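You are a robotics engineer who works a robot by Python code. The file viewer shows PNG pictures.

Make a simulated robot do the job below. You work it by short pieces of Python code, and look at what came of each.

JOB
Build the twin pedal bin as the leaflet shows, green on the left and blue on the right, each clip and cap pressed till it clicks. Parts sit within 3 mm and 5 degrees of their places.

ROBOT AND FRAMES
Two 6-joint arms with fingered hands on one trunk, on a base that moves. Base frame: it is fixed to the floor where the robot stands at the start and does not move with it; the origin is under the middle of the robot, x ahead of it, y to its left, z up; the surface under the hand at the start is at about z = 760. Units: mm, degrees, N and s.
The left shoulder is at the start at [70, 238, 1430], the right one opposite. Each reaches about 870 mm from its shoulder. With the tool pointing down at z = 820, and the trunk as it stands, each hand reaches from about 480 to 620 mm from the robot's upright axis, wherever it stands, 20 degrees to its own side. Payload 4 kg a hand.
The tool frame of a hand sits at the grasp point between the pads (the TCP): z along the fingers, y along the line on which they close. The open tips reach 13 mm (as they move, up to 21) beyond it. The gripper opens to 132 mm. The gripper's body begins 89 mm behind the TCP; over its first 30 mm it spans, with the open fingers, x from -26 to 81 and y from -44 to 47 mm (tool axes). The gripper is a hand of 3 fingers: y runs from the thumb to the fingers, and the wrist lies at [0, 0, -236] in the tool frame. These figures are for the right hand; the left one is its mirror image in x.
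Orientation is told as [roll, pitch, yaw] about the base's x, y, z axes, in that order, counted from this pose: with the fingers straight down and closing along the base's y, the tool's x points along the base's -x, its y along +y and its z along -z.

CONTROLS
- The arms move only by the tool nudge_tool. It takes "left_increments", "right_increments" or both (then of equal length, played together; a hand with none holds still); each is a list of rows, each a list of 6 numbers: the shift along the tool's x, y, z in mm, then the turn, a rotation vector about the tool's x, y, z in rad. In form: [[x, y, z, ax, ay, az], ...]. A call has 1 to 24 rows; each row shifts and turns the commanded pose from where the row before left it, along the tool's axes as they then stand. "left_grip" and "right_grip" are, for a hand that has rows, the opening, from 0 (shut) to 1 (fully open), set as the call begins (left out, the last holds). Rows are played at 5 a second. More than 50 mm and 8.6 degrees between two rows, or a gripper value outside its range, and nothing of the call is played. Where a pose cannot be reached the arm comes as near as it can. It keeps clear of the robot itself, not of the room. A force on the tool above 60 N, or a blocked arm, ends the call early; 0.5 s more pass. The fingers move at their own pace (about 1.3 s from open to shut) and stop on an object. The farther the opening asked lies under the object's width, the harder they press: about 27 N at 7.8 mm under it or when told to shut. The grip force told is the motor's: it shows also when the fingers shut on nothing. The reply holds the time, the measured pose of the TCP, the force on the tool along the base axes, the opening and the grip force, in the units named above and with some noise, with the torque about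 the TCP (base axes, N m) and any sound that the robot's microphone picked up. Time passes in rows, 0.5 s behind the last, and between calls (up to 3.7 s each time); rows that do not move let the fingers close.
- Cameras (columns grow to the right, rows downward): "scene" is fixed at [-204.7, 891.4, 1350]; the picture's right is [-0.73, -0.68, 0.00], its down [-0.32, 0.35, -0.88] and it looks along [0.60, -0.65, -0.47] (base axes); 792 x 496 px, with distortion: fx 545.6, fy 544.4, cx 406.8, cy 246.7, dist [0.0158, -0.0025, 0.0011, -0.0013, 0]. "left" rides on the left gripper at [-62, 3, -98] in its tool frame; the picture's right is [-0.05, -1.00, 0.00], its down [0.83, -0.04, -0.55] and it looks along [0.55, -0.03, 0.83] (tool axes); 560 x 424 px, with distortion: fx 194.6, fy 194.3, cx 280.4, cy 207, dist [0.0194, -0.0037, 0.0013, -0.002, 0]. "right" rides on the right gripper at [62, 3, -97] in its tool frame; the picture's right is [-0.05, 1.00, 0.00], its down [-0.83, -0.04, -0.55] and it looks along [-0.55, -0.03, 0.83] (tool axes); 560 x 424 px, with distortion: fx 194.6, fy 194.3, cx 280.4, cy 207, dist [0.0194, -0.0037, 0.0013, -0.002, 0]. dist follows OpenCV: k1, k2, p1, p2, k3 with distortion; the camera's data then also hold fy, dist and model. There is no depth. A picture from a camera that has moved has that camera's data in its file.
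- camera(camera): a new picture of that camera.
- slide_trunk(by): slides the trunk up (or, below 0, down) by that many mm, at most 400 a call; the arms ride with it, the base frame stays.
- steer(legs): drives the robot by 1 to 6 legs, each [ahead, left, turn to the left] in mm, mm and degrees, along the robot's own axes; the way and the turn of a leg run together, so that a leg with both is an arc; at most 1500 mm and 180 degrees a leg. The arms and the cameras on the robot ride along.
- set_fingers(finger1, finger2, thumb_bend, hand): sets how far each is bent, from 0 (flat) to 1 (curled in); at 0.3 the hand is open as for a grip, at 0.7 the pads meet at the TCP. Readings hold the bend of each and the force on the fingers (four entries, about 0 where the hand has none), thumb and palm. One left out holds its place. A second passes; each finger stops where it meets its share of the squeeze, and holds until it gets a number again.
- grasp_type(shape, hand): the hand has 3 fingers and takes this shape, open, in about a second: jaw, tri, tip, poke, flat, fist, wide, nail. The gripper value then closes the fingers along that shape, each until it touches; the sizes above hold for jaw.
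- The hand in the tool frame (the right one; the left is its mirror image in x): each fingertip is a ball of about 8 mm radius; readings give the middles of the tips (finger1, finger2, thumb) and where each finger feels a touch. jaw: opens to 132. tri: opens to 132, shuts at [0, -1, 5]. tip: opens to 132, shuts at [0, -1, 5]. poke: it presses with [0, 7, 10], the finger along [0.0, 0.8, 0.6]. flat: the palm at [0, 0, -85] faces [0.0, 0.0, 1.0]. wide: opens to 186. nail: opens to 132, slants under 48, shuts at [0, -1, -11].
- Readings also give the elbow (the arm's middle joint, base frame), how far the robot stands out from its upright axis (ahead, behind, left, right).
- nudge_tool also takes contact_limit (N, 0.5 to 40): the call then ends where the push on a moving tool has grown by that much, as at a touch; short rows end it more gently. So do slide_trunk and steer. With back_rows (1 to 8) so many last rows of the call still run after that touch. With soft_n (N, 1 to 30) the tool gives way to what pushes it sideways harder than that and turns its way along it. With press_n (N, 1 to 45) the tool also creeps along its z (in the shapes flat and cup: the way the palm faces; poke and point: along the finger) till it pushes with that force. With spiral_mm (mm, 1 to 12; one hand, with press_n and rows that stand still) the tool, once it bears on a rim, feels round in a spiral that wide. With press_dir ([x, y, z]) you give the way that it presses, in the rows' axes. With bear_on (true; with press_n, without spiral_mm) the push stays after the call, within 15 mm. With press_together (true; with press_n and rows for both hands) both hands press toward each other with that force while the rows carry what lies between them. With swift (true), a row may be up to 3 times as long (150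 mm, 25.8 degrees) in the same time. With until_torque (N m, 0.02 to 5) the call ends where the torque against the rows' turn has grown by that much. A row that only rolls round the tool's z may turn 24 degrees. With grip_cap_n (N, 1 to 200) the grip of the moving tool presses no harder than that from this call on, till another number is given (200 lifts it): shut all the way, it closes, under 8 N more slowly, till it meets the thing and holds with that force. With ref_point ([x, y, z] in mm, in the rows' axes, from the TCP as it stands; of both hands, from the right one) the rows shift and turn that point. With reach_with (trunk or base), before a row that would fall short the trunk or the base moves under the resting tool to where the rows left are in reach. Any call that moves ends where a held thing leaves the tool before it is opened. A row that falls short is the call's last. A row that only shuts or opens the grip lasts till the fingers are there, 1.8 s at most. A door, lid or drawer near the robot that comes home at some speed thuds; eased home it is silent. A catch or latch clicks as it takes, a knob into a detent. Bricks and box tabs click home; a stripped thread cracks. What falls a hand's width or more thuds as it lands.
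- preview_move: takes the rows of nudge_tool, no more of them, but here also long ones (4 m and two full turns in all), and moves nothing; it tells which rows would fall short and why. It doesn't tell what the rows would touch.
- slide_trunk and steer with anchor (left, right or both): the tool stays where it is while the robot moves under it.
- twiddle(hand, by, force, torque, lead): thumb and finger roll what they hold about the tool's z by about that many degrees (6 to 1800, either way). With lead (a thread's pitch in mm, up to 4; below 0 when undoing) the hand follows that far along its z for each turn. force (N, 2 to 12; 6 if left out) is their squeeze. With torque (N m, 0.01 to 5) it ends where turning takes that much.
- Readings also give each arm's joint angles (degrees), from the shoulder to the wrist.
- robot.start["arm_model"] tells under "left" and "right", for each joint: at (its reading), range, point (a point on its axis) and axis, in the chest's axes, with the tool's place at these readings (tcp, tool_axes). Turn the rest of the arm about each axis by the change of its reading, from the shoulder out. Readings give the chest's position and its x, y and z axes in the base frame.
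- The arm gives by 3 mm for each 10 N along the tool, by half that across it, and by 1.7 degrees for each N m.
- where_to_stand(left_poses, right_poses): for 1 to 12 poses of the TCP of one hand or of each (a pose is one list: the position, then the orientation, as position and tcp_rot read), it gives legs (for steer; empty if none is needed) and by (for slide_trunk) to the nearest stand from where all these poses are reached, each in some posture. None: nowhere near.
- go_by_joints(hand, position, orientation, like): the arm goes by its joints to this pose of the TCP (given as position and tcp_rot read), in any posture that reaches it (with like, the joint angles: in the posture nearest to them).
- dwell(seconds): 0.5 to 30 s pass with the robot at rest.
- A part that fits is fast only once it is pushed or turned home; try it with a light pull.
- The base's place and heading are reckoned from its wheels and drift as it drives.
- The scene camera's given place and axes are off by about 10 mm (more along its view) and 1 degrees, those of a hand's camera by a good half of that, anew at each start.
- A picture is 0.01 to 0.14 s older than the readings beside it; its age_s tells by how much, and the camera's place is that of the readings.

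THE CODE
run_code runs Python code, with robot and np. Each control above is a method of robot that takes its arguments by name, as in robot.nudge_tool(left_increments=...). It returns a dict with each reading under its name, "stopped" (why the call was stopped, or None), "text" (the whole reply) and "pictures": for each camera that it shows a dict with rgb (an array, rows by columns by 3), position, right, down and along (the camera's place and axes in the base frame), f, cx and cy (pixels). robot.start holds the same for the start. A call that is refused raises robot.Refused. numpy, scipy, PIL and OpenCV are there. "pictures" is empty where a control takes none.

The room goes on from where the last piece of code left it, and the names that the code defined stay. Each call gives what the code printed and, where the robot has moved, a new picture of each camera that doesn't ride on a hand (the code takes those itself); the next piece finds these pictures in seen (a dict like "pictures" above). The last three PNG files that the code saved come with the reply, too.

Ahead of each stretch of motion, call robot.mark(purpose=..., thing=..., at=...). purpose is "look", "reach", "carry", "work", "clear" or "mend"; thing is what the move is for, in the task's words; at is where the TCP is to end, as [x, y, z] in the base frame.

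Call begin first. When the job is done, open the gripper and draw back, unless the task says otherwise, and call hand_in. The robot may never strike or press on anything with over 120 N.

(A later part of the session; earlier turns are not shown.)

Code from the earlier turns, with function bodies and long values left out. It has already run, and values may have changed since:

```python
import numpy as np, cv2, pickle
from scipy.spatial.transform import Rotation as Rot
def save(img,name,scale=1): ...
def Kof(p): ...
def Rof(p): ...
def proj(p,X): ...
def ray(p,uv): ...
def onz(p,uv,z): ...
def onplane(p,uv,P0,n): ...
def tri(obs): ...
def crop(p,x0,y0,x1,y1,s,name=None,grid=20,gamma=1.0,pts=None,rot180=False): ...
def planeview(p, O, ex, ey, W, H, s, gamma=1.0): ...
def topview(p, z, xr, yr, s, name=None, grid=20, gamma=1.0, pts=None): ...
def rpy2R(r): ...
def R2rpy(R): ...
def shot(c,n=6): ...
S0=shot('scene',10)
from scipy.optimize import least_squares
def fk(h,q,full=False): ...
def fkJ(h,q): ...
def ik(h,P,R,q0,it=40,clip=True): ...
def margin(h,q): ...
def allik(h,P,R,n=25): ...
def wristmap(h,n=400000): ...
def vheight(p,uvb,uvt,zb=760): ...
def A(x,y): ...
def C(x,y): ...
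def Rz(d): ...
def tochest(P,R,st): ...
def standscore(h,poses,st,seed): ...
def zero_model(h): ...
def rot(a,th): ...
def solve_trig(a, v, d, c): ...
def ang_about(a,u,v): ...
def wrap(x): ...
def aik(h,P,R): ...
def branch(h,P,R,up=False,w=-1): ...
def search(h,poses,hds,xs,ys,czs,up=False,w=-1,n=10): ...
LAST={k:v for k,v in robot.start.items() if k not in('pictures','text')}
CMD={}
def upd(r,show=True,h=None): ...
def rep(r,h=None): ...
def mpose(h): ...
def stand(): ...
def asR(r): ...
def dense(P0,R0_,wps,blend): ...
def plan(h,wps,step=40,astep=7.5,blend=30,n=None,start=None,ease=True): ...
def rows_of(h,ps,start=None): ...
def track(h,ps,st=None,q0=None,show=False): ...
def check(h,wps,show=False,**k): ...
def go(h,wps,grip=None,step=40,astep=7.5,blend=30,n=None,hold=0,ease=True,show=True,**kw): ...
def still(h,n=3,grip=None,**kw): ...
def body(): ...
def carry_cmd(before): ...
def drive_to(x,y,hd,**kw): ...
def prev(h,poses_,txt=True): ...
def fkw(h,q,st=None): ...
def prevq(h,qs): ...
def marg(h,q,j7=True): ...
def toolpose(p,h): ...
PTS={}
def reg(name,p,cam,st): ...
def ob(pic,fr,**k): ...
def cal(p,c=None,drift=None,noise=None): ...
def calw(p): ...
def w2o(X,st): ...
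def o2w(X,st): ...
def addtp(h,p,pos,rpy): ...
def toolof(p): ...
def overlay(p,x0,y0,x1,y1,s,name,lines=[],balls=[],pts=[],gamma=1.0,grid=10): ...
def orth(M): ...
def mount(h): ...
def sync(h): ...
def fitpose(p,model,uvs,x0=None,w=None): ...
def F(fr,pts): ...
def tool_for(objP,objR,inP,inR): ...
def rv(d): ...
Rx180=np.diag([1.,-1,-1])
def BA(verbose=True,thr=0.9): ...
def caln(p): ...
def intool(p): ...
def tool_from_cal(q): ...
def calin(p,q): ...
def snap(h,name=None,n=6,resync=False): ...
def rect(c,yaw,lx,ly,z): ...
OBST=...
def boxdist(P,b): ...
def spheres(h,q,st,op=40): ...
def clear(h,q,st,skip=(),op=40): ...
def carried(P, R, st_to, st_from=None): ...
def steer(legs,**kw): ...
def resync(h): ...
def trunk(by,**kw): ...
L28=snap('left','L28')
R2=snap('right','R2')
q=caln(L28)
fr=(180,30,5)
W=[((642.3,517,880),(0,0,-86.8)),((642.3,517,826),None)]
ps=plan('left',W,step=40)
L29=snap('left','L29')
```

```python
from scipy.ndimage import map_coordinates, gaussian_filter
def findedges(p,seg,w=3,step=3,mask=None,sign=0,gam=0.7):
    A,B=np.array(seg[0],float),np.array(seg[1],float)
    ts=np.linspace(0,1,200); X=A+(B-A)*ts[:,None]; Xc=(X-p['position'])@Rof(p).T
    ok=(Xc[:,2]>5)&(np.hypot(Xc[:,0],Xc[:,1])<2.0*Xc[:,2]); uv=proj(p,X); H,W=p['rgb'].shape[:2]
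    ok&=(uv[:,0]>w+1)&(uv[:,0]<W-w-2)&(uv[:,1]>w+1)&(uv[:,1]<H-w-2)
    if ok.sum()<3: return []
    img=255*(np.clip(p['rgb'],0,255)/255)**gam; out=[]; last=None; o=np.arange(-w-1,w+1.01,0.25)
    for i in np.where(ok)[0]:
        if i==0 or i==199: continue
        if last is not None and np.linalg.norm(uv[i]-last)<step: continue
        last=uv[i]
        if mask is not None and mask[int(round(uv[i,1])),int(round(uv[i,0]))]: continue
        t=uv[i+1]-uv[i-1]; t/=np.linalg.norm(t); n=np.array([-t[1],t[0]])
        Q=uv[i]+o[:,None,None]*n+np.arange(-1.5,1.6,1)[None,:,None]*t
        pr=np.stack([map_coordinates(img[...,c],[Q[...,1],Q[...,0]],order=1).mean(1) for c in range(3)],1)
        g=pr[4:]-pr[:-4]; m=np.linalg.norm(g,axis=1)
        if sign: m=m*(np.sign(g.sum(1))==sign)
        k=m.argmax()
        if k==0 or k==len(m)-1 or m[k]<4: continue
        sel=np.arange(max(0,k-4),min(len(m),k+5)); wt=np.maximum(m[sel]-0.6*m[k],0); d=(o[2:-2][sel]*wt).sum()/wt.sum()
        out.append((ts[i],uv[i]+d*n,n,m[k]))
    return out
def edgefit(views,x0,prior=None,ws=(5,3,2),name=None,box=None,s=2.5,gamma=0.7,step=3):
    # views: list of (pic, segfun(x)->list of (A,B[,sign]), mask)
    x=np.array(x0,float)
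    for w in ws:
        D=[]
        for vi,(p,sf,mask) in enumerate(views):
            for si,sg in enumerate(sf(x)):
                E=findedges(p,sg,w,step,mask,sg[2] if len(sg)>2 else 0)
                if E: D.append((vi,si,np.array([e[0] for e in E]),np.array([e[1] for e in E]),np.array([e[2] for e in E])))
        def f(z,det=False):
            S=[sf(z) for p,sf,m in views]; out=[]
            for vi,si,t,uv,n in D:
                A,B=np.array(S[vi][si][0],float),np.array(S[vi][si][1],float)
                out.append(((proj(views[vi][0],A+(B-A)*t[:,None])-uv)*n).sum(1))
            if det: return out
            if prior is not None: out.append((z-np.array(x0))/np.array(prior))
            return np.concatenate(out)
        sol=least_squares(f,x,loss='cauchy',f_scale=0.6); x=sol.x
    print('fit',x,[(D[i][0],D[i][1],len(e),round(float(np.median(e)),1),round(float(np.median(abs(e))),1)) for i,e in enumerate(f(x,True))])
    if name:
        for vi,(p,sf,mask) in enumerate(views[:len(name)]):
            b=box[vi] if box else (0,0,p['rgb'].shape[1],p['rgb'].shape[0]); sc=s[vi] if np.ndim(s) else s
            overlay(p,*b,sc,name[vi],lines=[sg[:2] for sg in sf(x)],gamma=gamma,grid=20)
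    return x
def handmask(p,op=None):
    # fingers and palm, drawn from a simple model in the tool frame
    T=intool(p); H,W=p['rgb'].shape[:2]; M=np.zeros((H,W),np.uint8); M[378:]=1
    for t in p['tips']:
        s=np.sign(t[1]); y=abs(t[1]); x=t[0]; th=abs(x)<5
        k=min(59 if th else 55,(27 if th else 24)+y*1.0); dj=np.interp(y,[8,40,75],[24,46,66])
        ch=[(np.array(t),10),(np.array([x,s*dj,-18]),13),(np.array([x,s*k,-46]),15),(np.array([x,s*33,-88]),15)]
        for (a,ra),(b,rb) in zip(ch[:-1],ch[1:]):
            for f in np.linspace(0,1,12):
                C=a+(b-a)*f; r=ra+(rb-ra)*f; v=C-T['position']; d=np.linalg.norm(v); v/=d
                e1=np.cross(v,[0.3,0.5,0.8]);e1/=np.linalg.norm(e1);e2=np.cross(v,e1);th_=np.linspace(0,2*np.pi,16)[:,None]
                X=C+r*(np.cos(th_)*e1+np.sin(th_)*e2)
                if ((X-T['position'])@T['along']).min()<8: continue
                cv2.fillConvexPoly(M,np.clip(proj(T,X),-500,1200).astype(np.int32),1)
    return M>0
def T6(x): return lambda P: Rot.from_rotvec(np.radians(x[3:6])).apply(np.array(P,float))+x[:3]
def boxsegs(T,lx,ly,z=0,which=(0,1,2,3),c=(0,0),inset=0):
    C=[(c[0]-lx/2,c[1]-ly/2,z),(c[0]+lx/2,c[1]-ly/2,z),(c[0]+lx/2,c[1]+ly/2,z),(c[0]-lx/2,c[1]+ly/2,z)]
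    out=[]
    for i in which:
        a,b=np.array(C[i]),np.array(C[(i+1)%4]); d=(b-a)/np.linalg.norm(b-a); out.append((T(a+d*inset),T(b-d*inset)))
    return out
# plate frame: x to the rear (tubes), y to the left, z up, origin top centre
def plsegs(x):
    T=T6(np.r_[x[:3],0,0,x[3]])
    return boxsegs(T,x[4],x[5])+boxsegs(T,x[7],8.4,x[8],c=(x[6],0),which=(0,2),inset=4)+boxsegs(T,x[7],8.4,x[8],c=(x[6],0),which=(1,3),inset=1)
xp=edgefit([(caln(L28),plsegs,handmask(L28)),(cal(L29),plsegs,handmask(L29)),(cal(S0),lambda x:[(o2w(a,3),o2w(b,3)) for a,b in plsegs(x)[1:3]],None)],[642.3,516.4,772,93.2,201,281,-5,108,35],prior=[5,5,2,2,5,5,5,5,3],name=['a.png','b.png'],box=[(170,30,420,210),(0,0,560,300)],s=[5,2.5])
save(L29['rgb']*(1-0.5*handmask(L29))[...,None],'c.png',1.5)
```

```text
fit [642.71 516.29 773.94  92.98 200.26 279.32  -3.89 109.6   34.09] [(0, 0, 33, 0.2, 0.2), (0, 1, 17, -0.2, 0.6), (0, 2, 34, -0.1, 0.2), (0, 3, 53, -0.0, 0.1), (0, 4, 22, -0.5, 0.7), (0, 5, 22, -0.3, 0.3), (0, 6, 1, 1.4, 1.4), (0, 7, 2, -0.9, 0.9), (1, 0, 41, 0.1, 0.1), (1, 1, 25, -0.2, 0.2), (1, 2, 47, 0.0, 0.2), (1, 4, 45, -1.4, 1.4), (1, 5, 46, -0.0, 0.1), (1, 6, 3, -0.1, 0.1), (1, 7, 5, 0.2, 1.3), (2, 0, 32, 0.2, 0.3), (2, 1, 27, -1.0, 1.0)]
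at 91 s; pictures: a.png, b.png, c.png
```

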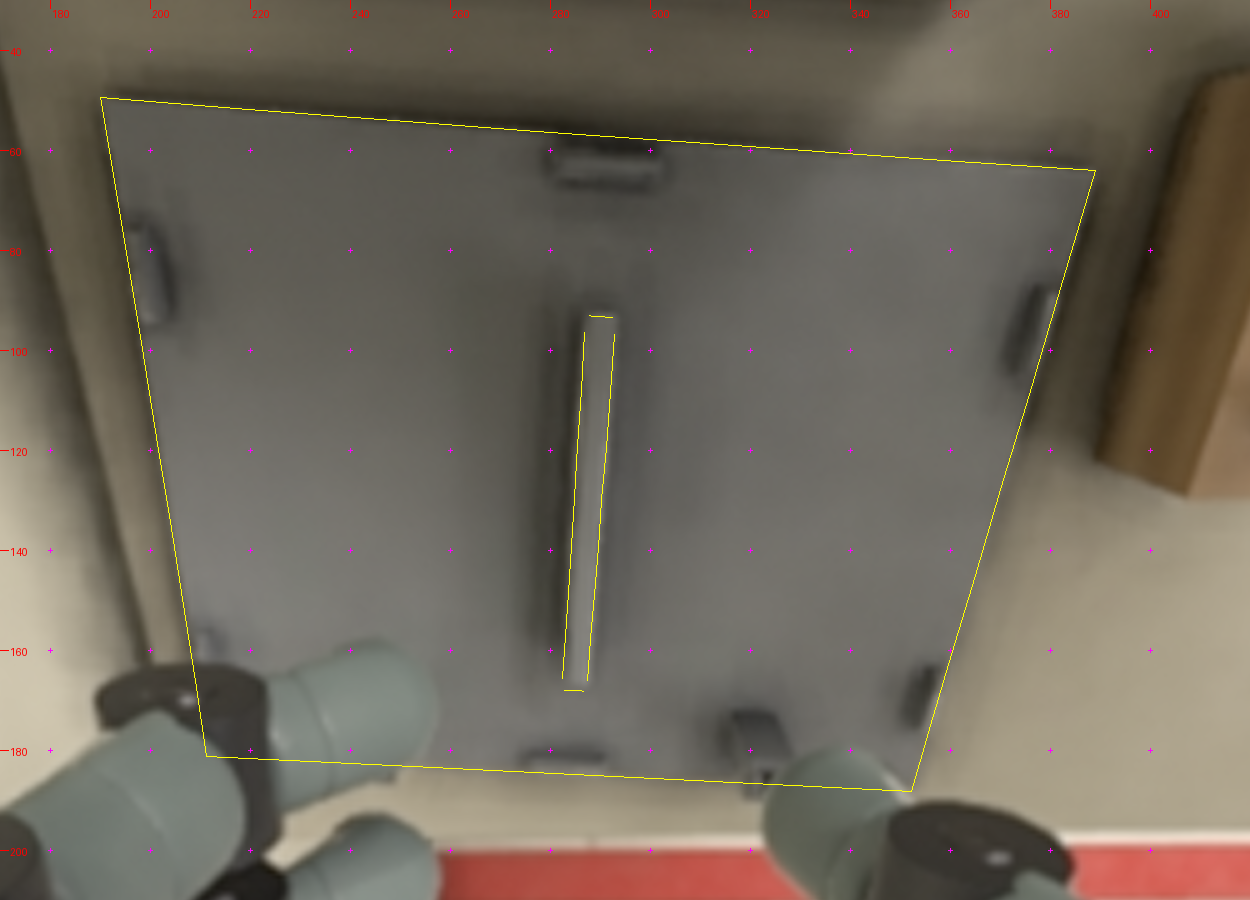

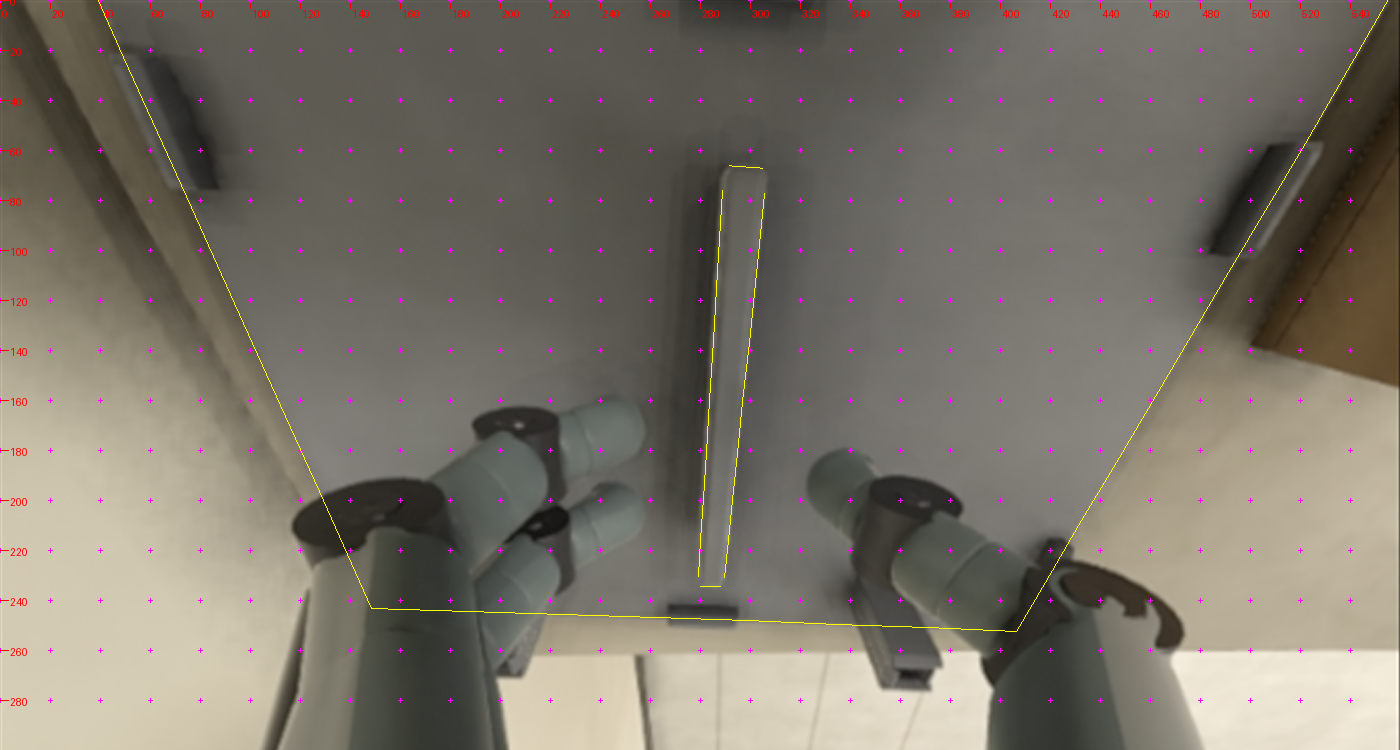

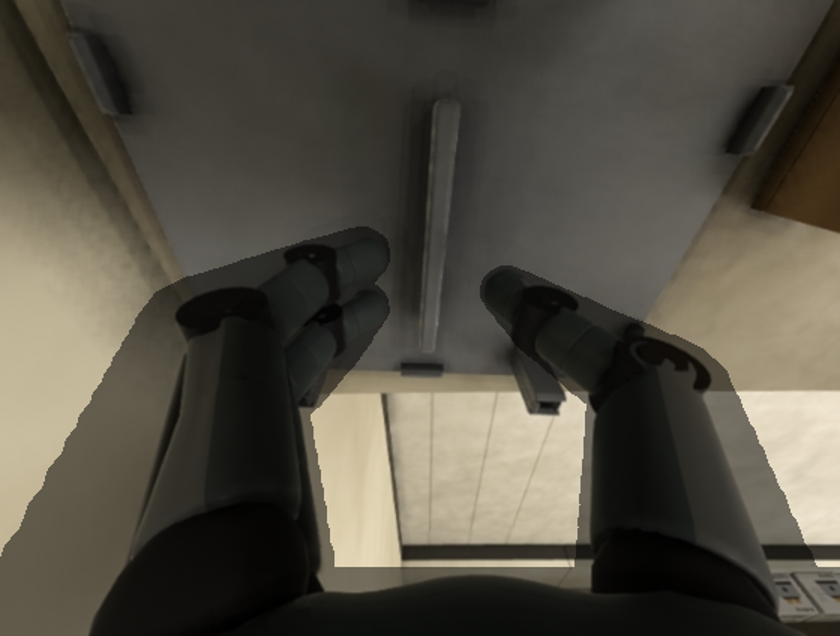

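```python
P,R=CMD['left']
go('left',[((641.8,515.3,796.3),Rz(-0.25)@R)],step=14,hold=1,grip=30)
still('left',4,grip=0)
robot.mark(purpose='carry',thing='floor plate',at=[318,-125,846])
P,R=CMD['left']
go('left',[(P+[0,0,40],None)],step=15,hold=3)
L30=snap('left','L30')
def plsegsT(x):
    T=T6(x); F_=lambda P:T(np.array(P,float)*[1,-1,-1])
    return boxsegs(F_,200.2,279.5,which=(0,1,2))+boxsegs(F_,109.6,9.2,34.1,c=(-3.9,0),which=(0,2),inset=4)+boxsegs(F_,109.6,9,34.1,c=(-3.9,0),which=(1,3),inset=1)
xt=edgefit([(intool(L30),plsegsT,handmask(L30))],[-1,0,22.7,0,0,0],prior=[3,3,2,3,3,3],ws=(10,5,3,2),name=['a.png'])
```

```text
time: 92.8 | left_position: [644.4, 514.5, 798.7] | left_tcp_rot: [0.1, 0.0, -87.2] | left_force: [-0.2, -0.7, 0.2] | left_moment: [0.01, -0.01, 0.04] | left_gripper_width: 29.1 | left_grasp_force: 0.1 | left_finger forces: [0.0, 0.0, 0.1, 0.1, 0.0, 0.1] | left_fingertips: [[-12.6, 23.1, 5.2], [11.6, 23.2, 5.2], [-0.2, -23.7, 3.3]] | left_joint angles: [30.3, 7.1, 0.0, 39.7, 6.5, -70.0, -2.8] | left joints allow a turn about the tool's z of: [170.0, -170.0] | robot x, y, heading: [100.7, 207.2, 0.0] | chest position: [103.6, 206.1, 1427.7]
   err [ 2.6 -0.8  2.4] [ 0.01 -0.1  -0.15]
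time: 95.5 | left_position: [643.3, 515.1, 797.4] | left_tcp_rot: [0.1, 0.0, -87.2] | left_force: [0.6, -0.1, 0.6] | left_mean force: [0.09, 0.07, 0.06] | left_moment: [0.01, -0.03, -0.04] | left_gripper_width: 4.3 | left_grasp_force: 26.4 | left_finger forces: [11.5, 12.2, 0.0, 0.0, 23.6, 0.1] | left_fingertips: [[-12.2, 8.0, 4.3], [12.0, 8.2, 5.0], [0.1, -10.8, 2.6]] | left_touch: [[-11.7, 4.1, 4.9], [11.3, 4.1, 5.3], [0.5, -4.3, 2.6]] | left_joint angles: [29.8, 7.1, 0.0, 40.6, 6.6, -70.4, -2.8] | left joints allow a turn about the tool's z of: [170.0, -170.0] | robot x, y, heading: [100.7, 207.2, 0.0] | chest position: [102.0, 206.4, 1429.1]
time: 97.4 | left_position: [642.9, 515.5, 837.2] | left_tcp_rot: [0.1, 0.0, -87.2] | left_force: [0.2, -0.2, -2.6] | left_mean force: [-0.25, -0.1, -2.51] | left_moment: [-0.01, -0.03, 0.0] | left_gripper_width: 4.6 | left_grasp_force: 27.3 | left_finger forces: [12.2, 12.1, 0.0, 0.0, 24.2, 0.0] | left_fingertips: [[-12.2, 8.0, 4.3], [12.0, 8.2, 5.0], [0.1, -10.8, 2.6]] | left_touch: [[-12.6, 4.0, 4.7], [10.7, 3.7, 5.4], [-0.2, -4.1, 3.2]] | left_joint angles: [25.7, 7.9, 0.0, 54.8, 7.2, -80.5, -1.7] | left joints allow a turn about the tool's z of: [170.0, -170.0] | robot x, y, heading: [100.7, 207.2, 0.0] | chest position: [101.9, 206.5, 1429.1]
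   err [1.1 0.2 0.9] [ 0.01 -0.1  -0.15]
L30 tool [641.1  515.84 837.54] [  0.01   0.04 -87.22] minus cmd [-0.7   0.54  1.24]
fit [ 0.71 -0.95 22.78  2.33 -0.23  0.28] [(0, 0, 65, 0.0, 0.3), (0, 1, 23, -0.2, 0.3), (0, 2, 47, 0.1, 0.1), (0, 3, 28, 0.6, 0.6), (0, 4, 42, 0.8, 0.8), (0, 5, 4, -0.7, 0.8), (0, 6, 7, -0.3, 0.5)]
at 97 s; pictures: scene, a.png
```

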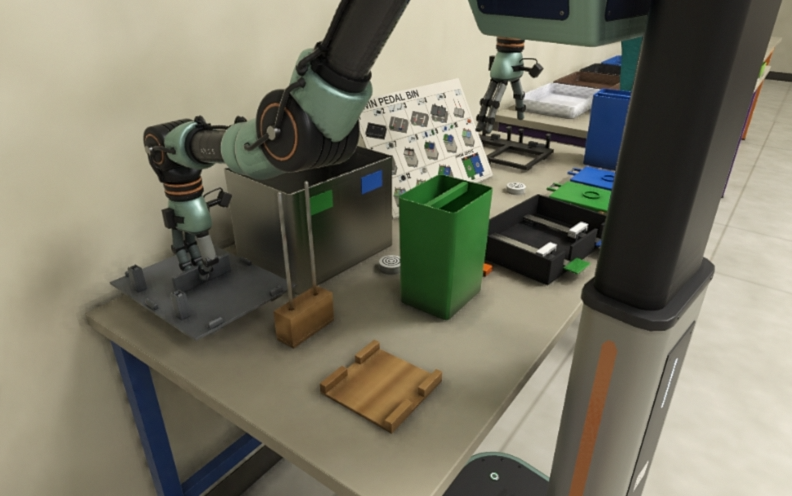

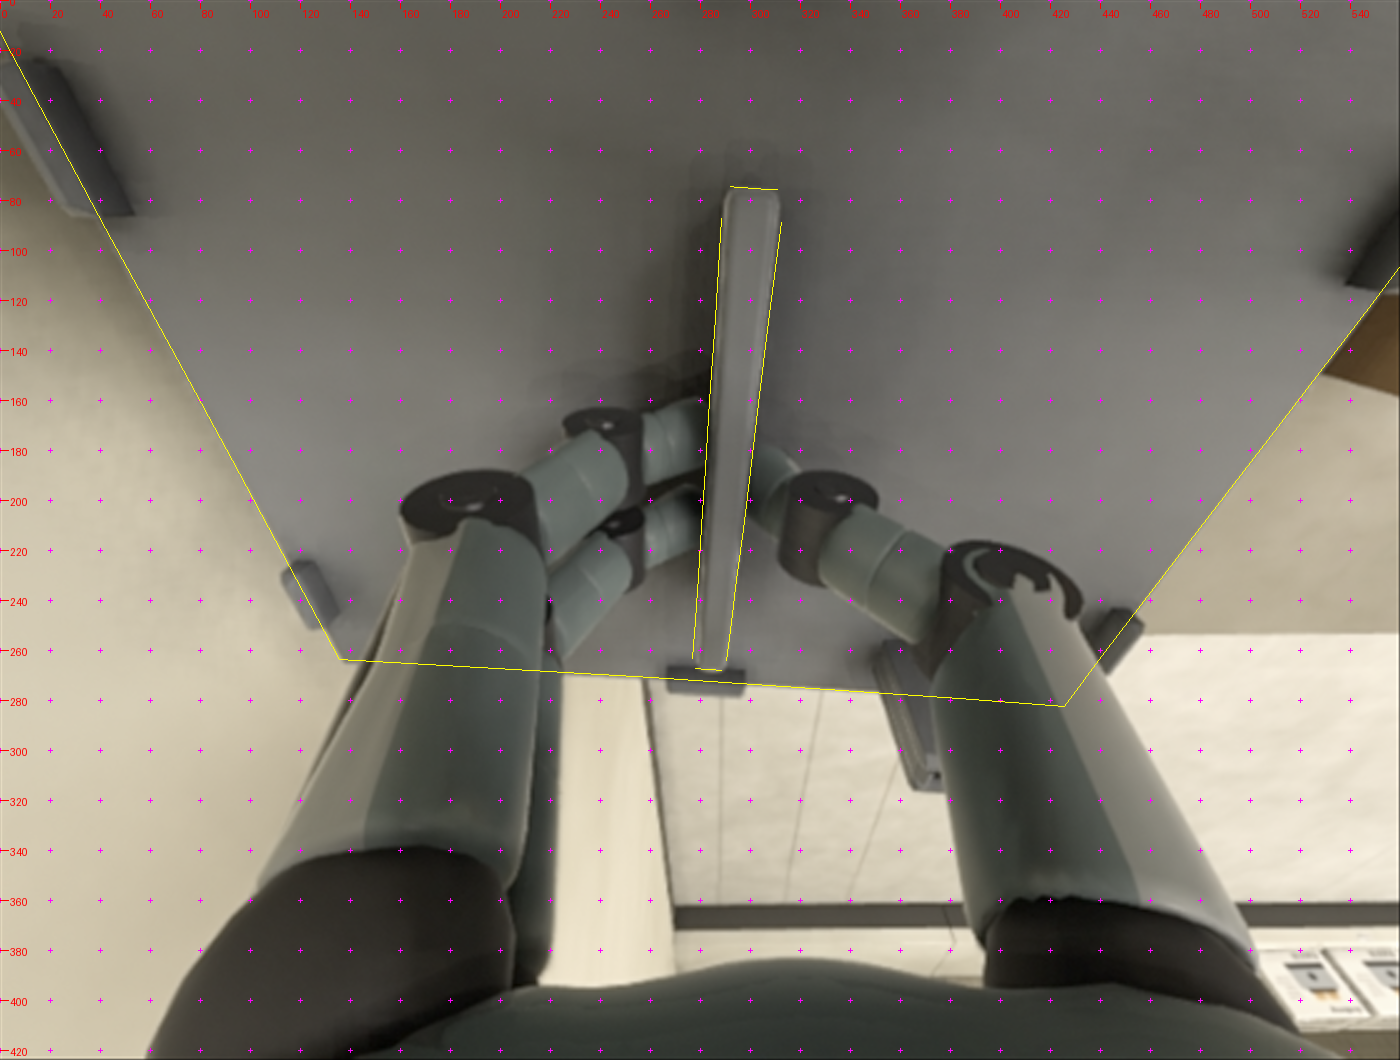

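```python
poses=[((319,-124,880),(0,0,-180.8)),((319,-124,843),(0,0,-180.8)),((455,463,968),(0,0,-83)),((455,463,1035),(0,0,-83)),((462,407,968),(0,0,-83)),((490,250,1060),(0,0,-90)),((398,-55,1072),(0,0,-90)),((396,-194,1072),(0,0,-90)),((396,-194,985),(0,0,-90))]
res=search('left',poses,range(-46,-20,3),range(-220,-60,15),range(-140,40,15),[1493],n=8)
for P,r in poses: 
    q=branch('left',*tochest(P,rpy2R(r),res[0][1:])); print(q.round(0),round(marg('left',q)),clear('left',q,res[0][1:],skip=('rod1','rod2','tray')))
```

```text
[   5.13 -220.     25.    -34.   1493.  ]
[   4.32 -220.     25.    -37.   1493.  ]
[   4.02 -220.     25.    -40.   1493.  ]
[   3.73 -205.     25.    -34.   1493.  ]
[   3.55 -205.     10.    -31.   1493.  ]
[   3.16 -205.     10.    -34.   1493.  ]
[   3. -205.   -5.  -40. 1493.]
[   2.99 -205.     25.    -37.   1493.  ]
[ 25.  -6.   0.  52.  -6. -77. -53.] 10 (126, 'table', 'dist')
[ 29.  -6.   0.  37.  -6. -67. -52.] 14 (89, 'table', 'dist')
[ 15.  56.   0.  30.  58. -70.  -9.] 8 (87, 'shell', 'knuckle')
[ -2.  67.   0.  50.  73. -74.   3.] 28 (116, 'shell', 'dist')
[ 10.  54.   0.  44.  56. -73.   3.] 22 (47, 'shell', 'knuckle')
[ 18.  48.   0.  68.  45. -93.  18.] 22 (95, 'gbucket', 'dist')
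[  29.    6.    0.   81.    6. -110.   33.] 5 (187, 'gbucket', 'dist')
[ 46.  -8.   0.  52.  -6. -98.  39.] 15 (277, 'leaf1', 'dist')
[ 49.  -7.   0.  30.  -5. -79.  40.] 8 (224, 'leaf1', 'knuckle')
at 97 s; pictures: none, as the robot has not moved
```

```python
res=search('left',poses,range(-40,-28,2),range(-270,-200,10),range(0,90,10),[1493],n=4)
def arc(st0,leg,n=20):
    out=[]
    for f in np.linspace(0,1,n):
        th=np.radians(leg[2]*f)
        V=np.eye(2) if abs(th)<1e-6 else np.array([[np.sin(th),-(1-np.cos(th))],[1-np.cos(th),np.sin(th)]])/th
        d=Rz(st0[2])[:2,:2]@(V@np.array(leg[:2])*f); out.append((st0[0]+d[0],st0[1]+d[1],st0[2]+leg[2]*f,st0[3]))
    return out
def ptsclear(X,skip=()):
    return min((round(float(boxdist(X,b).min())),n) for n,b in OBST.items() if n not in skip)
def simdrive(leg,held={},q={},cz=None,skip=()):
    s0=stand(); s0=s0[:3]+(cz or s0[3],); best={}
    for s in arc(s0,leg):
        for h in ['left','right']:
            qq=np.array(q.get(h,LAST[h+'_joint angles'])); c=clear(h,qq,s,skip,op=LAST[h+'_gripper_width']); best[h]=min(best.get(h,(999,)),c)
            if h in held:
                P,R=fkw(h,qq,s); c=ptsclear(P+held[h]@R.T,skip); best[h+'_held']=min(best.get(h+'_held',(999,)),c)
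    print(best)
def grid3(lx,ly,zs,c=(0,0),n=9): return np.array([(c[0]+a,c[1]+b,z) for a in np.linspace(-lx/2,lx/2,n) for b in np.linspace(-ly/2,ly/2,n) for z in zs])
PLH=grid3(200,280,[42],n=15)
S4t=res[0][1:4]; leg=drive_to(*S4t); print(S4t,leg)
Pl=np.array([646,512,1012.]); ql=branch('left',*tochest(Pl,CMD['left'][1],stand())); print(ql,marg('left',ql))
simdrive(leg,{'left':PLH},{'left':ql},cz=1493)
print(robot.preview_move(left_increments=rows_of('left',plan('left',[(Pl,None)],step=30)))['text'])
```

```text
[   5.54 -230.     40.    -38.   1493.  ]
[   5.46 -230.     50.    -40.   1493.  ]
[   5.17 -230.     40.    -40.   1493.  ]
[   5.14 -220.     40.    -36.   1493.  ]
(-230, 40, -38) [-263.04255454381746, -270.69004467701325, -38.0]
[  27.06   10.13    0.     83.73    9.57 -111.05    1.74] 3.945902735709325
{'left': (107, 'shell', 'dist'), 'left_held': (10, 'rod2'), 'right': (218, 'shell', 'dist')}
every row is in reach
left fingertips at the last pose, as now bent (base frame): [[656.0, 500.0, 1007.0], [655.0, 524.0, 1007.0], [637.0, 511.0, 1009.0]]
at 97 s; pictures: scene
```

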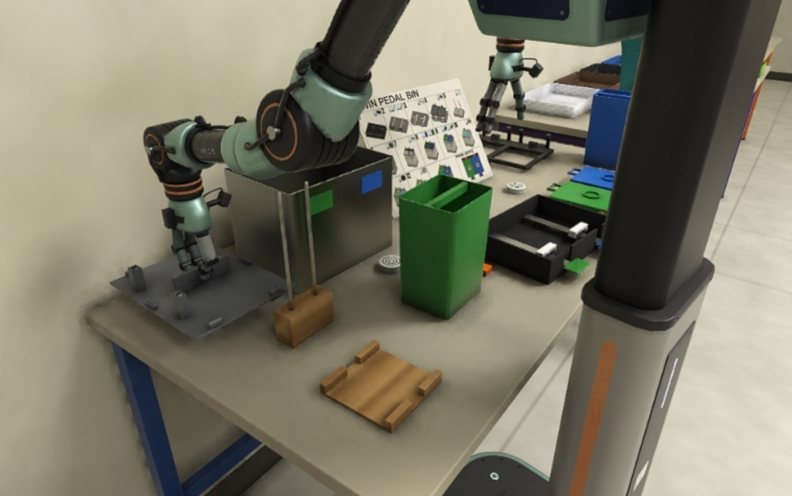

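```python
Pl=np.array([660,400,1082.]); st=stand()[:3]+(1493,); ql=branch('left',*tochest(Pl,CMD['left'][1],st)); print(ql,marg('left',ql))
S4t=(-226,38,-37); leg=drive_to(*S4t)
simdrive(leg,{'left':PLH},{'left':ql},cz=1493)
print(LAST['trunk travel left (down, up)'])
trunk(64)
W=[((643,515,1050),None),(Pl,None)]
ps=plan('left',W,step=32,blend=15); print(len(ps),track('left',ps),[ptsclear(p+PLH@r.T) for p,r in ps])
t=robot.preview_move(left_increments=rows_of('left',ps))['text']; print(t)
if 'short' not in t: go('left',W,step=32,blend=15)
```

```text
[  29.77   -6.39    0.     81.13   -6.01 -111.14    3.97] 3.8621808973729372
{'left': (110, 'wall', 'wrist'), 'left_held': (18, 'wall'), 'right': (218, 'shell', 'dist')}
[-875.0, 65.0]
time: 98.8 | left_position: [644.0, 515.9, 901.4] | left_tcp_rot: [0.1, 0.0, -87.2] | left_force: [-0.3, -0.2, -1.4] | left_moment: [-0.04, 0.0, 0.0] | left_gripper_width: 4.6 | left_grasp_force: 26.8 | left_finger forces: [12.2, 12.1, 0.0, 0.0, 24.3, 0.0] | left_fingertips: [[-12.2, 8.0, 4.3], [12.0, 8.2, 5.0], [0.1, -10.8, 2.6]] | left_touch: [[-12.1, 3.8, 4.2], [11.1, 3.9, 5.6], [-0.1, -3.7, 3.4]] | left_joint angles: [26.0, 7.8, 0.0, 54.1, 7.1, -80.1, -1.7] | right_position: [468.4, -156.9, 1078.1] | right_tcp_rot: [0.1, 0.2, -0.1] | right_force: [0.2, -0.2, -0.1] | right_moment: [0.0, 0.01, -0.05] | right_gripper_width: 132.0 | right_grasp_force: 0.0 | right_finger forces: [0.1, 0.0, 0.0, 0.0, 0.0, 0.0] | right_fingertips: [[11.5, 74.5, 5.5], [-12.0, 74.8, 5.0], [-0.1, -75.0, 3.6]] | right_joint angles: [-54.5, 138.0, 0.0, 120.4, 84.2, -22.9, -29.9] | robot x, y, heading: [100.7, 207.2, 0.0] | chest position: [103.8, 207.4, 1492.0]
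   left meas-cmd [2.2 0.6 1.1]
   right meas-cmd [-0.93 -0.31 -0.72]
10 (np.float64(3.7), np.float64(7.0), array([  30.,   -6.,    0.,   81.,   -6., -111.,    4.])) [(21, 'wall'), (21, 'wall'), (21, 'wall'), (21, 'wall'), (20, 'wall'), (20, 'wall'), (19, 'wall'), (19, 'wall'), (18, 'wall'), (18, 'wall')]
every row is in reach
left fingertips at the last pose, as now bent (base frame): [[670.0, 388.0, 1078.0], [669.0, 412.0, 1078.0], [651.0, 399.0, 1080.0]]
time: 101.8 | left_position: [659.4, 397.7, 1083.6] | left_tcp_rot: [0.1, 0.0, -87.2] | left_force: [0.4, 0.9, -2.2] | left_moment: [-0.02, -0.02, -0.01] | left_gripper_width: 4.5 | left_grasp_force: 26.6 | left_finger forces: [12.1, 12.3, 0.1, 0.0, 24.2, 0.0] | left_fingertips: [[-12.2, 8.0, 4.3], [12.0, 8.2, 5.0], [-0.4, -10.2, 3.6]] | left_touch: [[-12.3, 4.3, 4.5], [10.9, 4.3, 5.1], [-0.4, -3.6, 3.8]] | left_joint angles: [29.4, -6.5, 0.0, 82.6, -6.1, -111.9, 3.8] | left joints allow a turn about the tool's z of: [170.0, -160.0] | robot x, y, heading: [100.7, 207.2, 0.0] | chest position: [102.9, 206.2, 1493.5]
   err [-0.6 -2.3  1.6] [ 0.01 -0.1  -0.15]
at 102 s; pictures: scene
```

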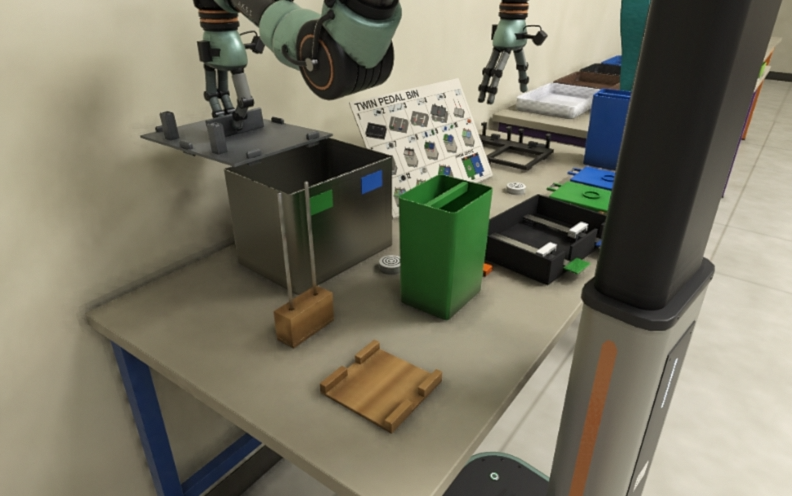

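```python
steer([drive_to(*S4t)])
ST=4
L31=snap('left','L31'); crop(L31,0,0,560,424,2.5,'a.png',grid=20,gamma=0.7)
R3=snap('right','R3'); crop(R3,0,0,560,424,2.5,'b.png',grid=20,gamma=0.7)
```

```text
time: 104.0 | left_position: [337.4, -146.0, 1085.0] | left_tcp_rot: [0.3, 0.2, -124.1] | left_force: [-1.1, -0.5, -2.1] | left_moment: [-0.01, -0.02, -0.04] | left_gripper_width: 4.5 | left_grasp_force: 27.5 | left_finger forces: [12.1, 12.2, 0.0, 0.1, 24.1, 0.1] | left_fingertips: [[-12.2, 8.0, 4.3], [12.0, 8.2, 5.0], [-0.4, -10.2, 3.6]] | left_touch: [[-11.3, 4.1, 5.3], [11.9, 4.0, 5.4], [-0.1, -4.3, 3.1]] | left_joint angles: [29.7, -6.1, 0.0, 82.0, -5.7, -111.6, 3.8] | right_position: [-149.9, -476.6, 1079.5] | right_tcp_rot: [0.3, -0.1, -37.0] | right_force: [-0.5, 0.5, 0.7] | right_moment: [0.04, -0.06, 0.0] | right_gripper_width: 132.0 | right_grasp_force: 0.1 | right_finger forces: [0.0, 0.1, 0.1, 0.2, 0.0, 0.0] | right_fingertips: [[11.5, 74.5, 5.5], [-12.0, 74.8, 5.0], [-0.1, -75.0, 3.6]] | right_joint angles: [-54.4, 138.7, 0.0, 120.5, 84.7, -22.6, -29.8] | robot x, y, heading: [-224.3, 38.1, -37.3] | chest position: [-228.4, 32.0, 1492.8]
   left meas-cmd [-0.04  1.46  3.  ] [-0.   -0.36  0.25]
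   right meas-cmd [ 1.62 -1.92  0.68] [-0.05 -0.24  0.35]
L31 tool [ 336.29 -144.22 1084.75] [   0.11    0.33 -124.18] minus cmd [-1.15  3.24  2.75]
R3 tool [-148.88 -473.25 1078.57] [  0.3   -0.17 -36.91] minus cmd [ 2.64  1.43 -0.25]
at 104 s; pictures: scene, a.png, b.png
```

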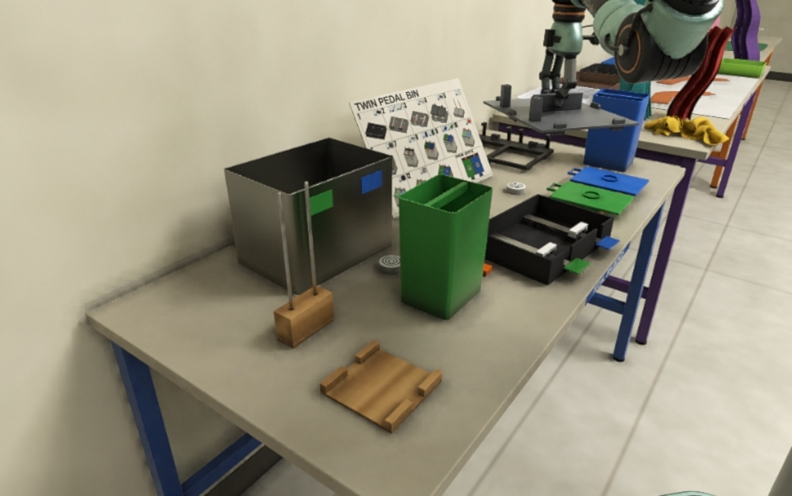

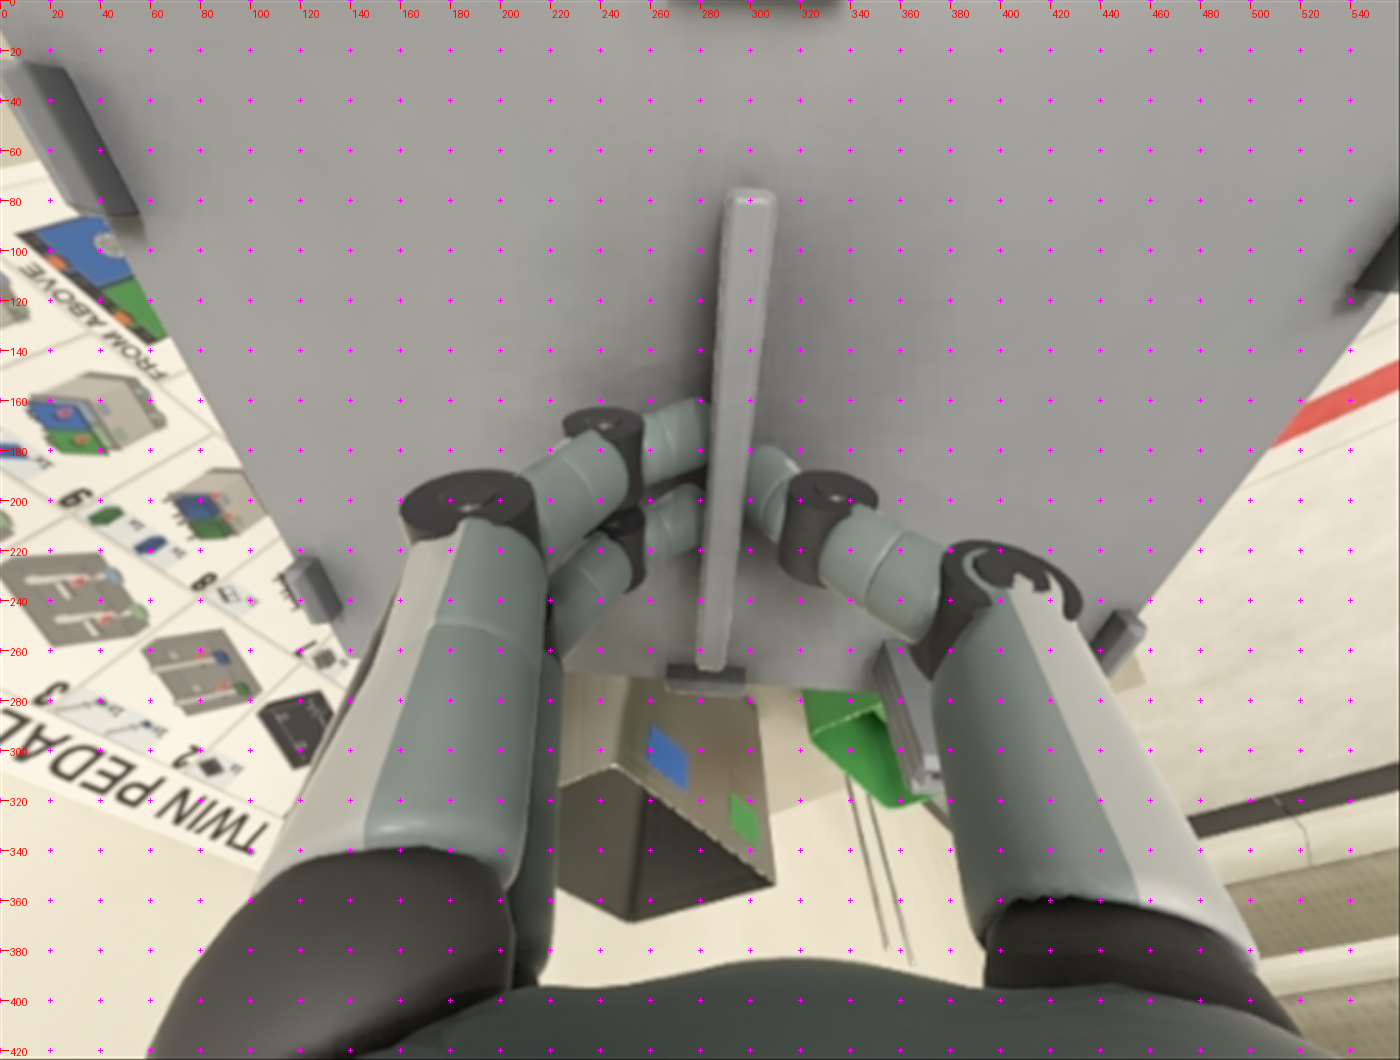

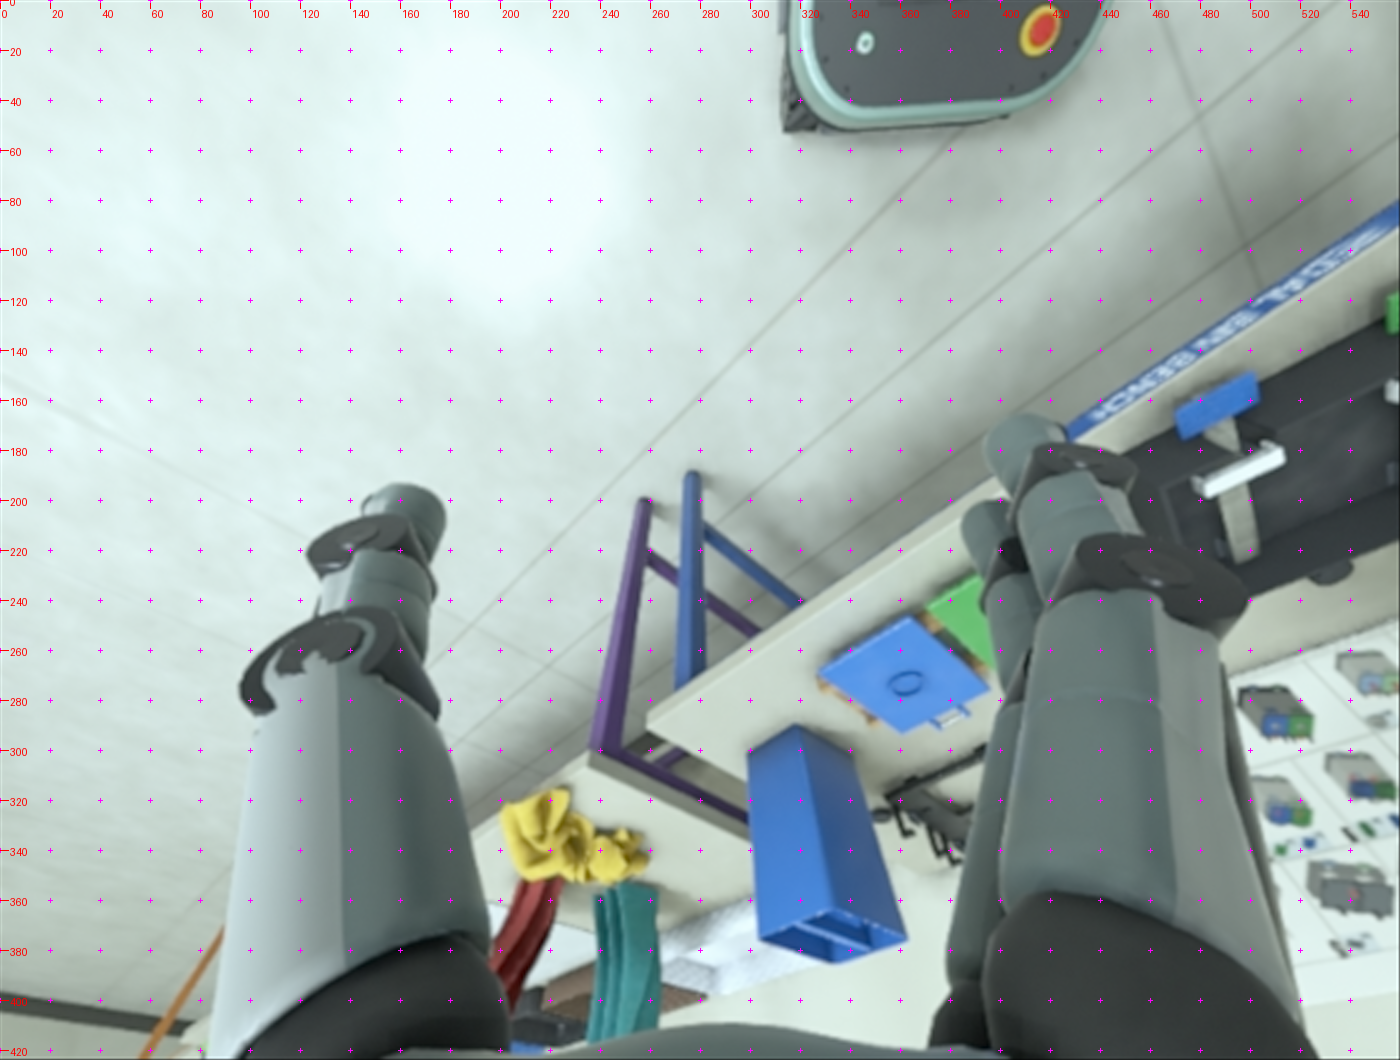

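```python
xt=edgefit([(intool(L31),plsegsT,handmask(L31))],xt,prior=[3,3,2,3,3,3],ws=(5,3,2))
resync('left')
TCw=np.mean([PTS[n] for n in ['tFL','tFR','tRL','tRR']],0); print(TCw,[PTS[n] for n in ['tFL','tFR','tRL','tRR']])
Pt,Rt=tool_for([TCw[0]-1,TCw[1]-1,848],Rz(-0.9)@Rx180,xt[:3],rv(xt[3:])); print(Pt,R2rpy(Rt))
W=[(Pt+[0,0,45],Rt),(Pt,Rt)]
ps=plan('left',W,step=32,astep=7,blend=15); print(len(ps),track('left',ps))
t=robot.preview_move(left_increments=rows_of('left',ps))['text']; print(t)
if 'short' not in t:
    go('left',W,step=32,astep=7,blend=15,hold=2)
    L32=snap('left','L32'); R4=snap('right','R4'); S5=snap('scene','S5',n=10)
    xt=edgefit([(intool(L32),plsegsT,handmask(L32))],xt,prior=[3,3,2,3,3,3],ws=(5,3,2),name=['a.png'])
    crop(S5,470,160,640,300,8,'b.png',gamma=0.6,grid=10)
```

```text
fit [ 0.65 -1.18 22.76  2.81 -0.45  0.48] [(0, 0, 66, 0.0, 0.6), (0, 1, 21, -0.1, 0.1), (0, 2, 47, 0.0, 0.1), (0, 3, 32, 0.5, 0.5), (0, 4, 37, 1.6, 1.6), (0, 5, 4, -0.4, 0.5), (0, 6, 6, -0.2, 0.3)]
[ 319.46 -124.26  817.95] [array([222.25,  14.85, 818.78]), array([ 219.24, -261.77,  817.96]), array([419.64,  13.73, 817.42]), array([ 416.7 , -263.83,  817.63])]
[ 317.63 -125.31  870.78] [  2.81   0.44 179.59]
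11 (np.float64(4.7), np.float64(7.5), array([ 23.,  -3.,   0.,  53.,  -1., -74., -52.]))
every row is in reach
left fingertips at the last pose, as now bent (base frame): [[308.0, -135.0, 865.0], [332.0, -136.0, 865.0], [320.0, -118.0, 866.0]]
time: 107.5 | left_position: [320.3, -126.2, 870.0] | left_tcp_rot: [3.0, 0.4, 179.6] | left_force: [-0.2, -0.2, -2.2] | left_mean force: [0.27, -0.11, -2.63] | left_moment: [-0.04, 0.01, -0.01] | left_gripper_width: 3.8 | left_grasp_force: 27.0 | left_finger forces: [12.3, 11.3, 0.1, 0.1, 23.6, 0.0] | left_fingertips: [[-12.2, 8.0, 4.3], [12.0, 8.2, 5.0], [0.4, -10.3, 2.7]] | left_touch: [[-11.7, 3.8, 4.8], [12.0, 4.6, 5.3], [0.3, -3.7, 4.3]] | left_joint angles: [23.0, -3.5, 0.0, 53.4, -1.3, -74.2, -51.7] | left joints allow a turn about the tool's z of: [120.0, -220.0] | robot x, y, heading: [-223.3, 38.4, -36.8] | chest position: [-220.3, 35.2, 1493.2]
   err [ 2.67 -0.89 -0.78] [-0.19  0.04  0.01]
L32 tool [ 321.34 -126.94  869.95] [  2.91   0.44 179.74] minus cmd [ 3.7  -1.63 -0.84]
R4 tool [-145.06 -473.78 1078.77] [ -0.01   0.03 -37.05] minus cmd [ 6.45  0.89 -0.05]
fit [ 0.53 -0.75 22.79  2.79 -0.79  0.81] [(0, 0, 61, 0.0, 0.5), (0, 1, 23, 0.0, 0.2), (0, 2, 42, -0.0, 0.2), (0, 3, 24, 1.9, 1.9), (0, 4, 41, 0.2, 0.3), (0, 5, 4, -0.2, 0.3), (0, 6, 7, 0.1, 0.4)]
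at 108 s; pictures: scene, a.png, b.png
```

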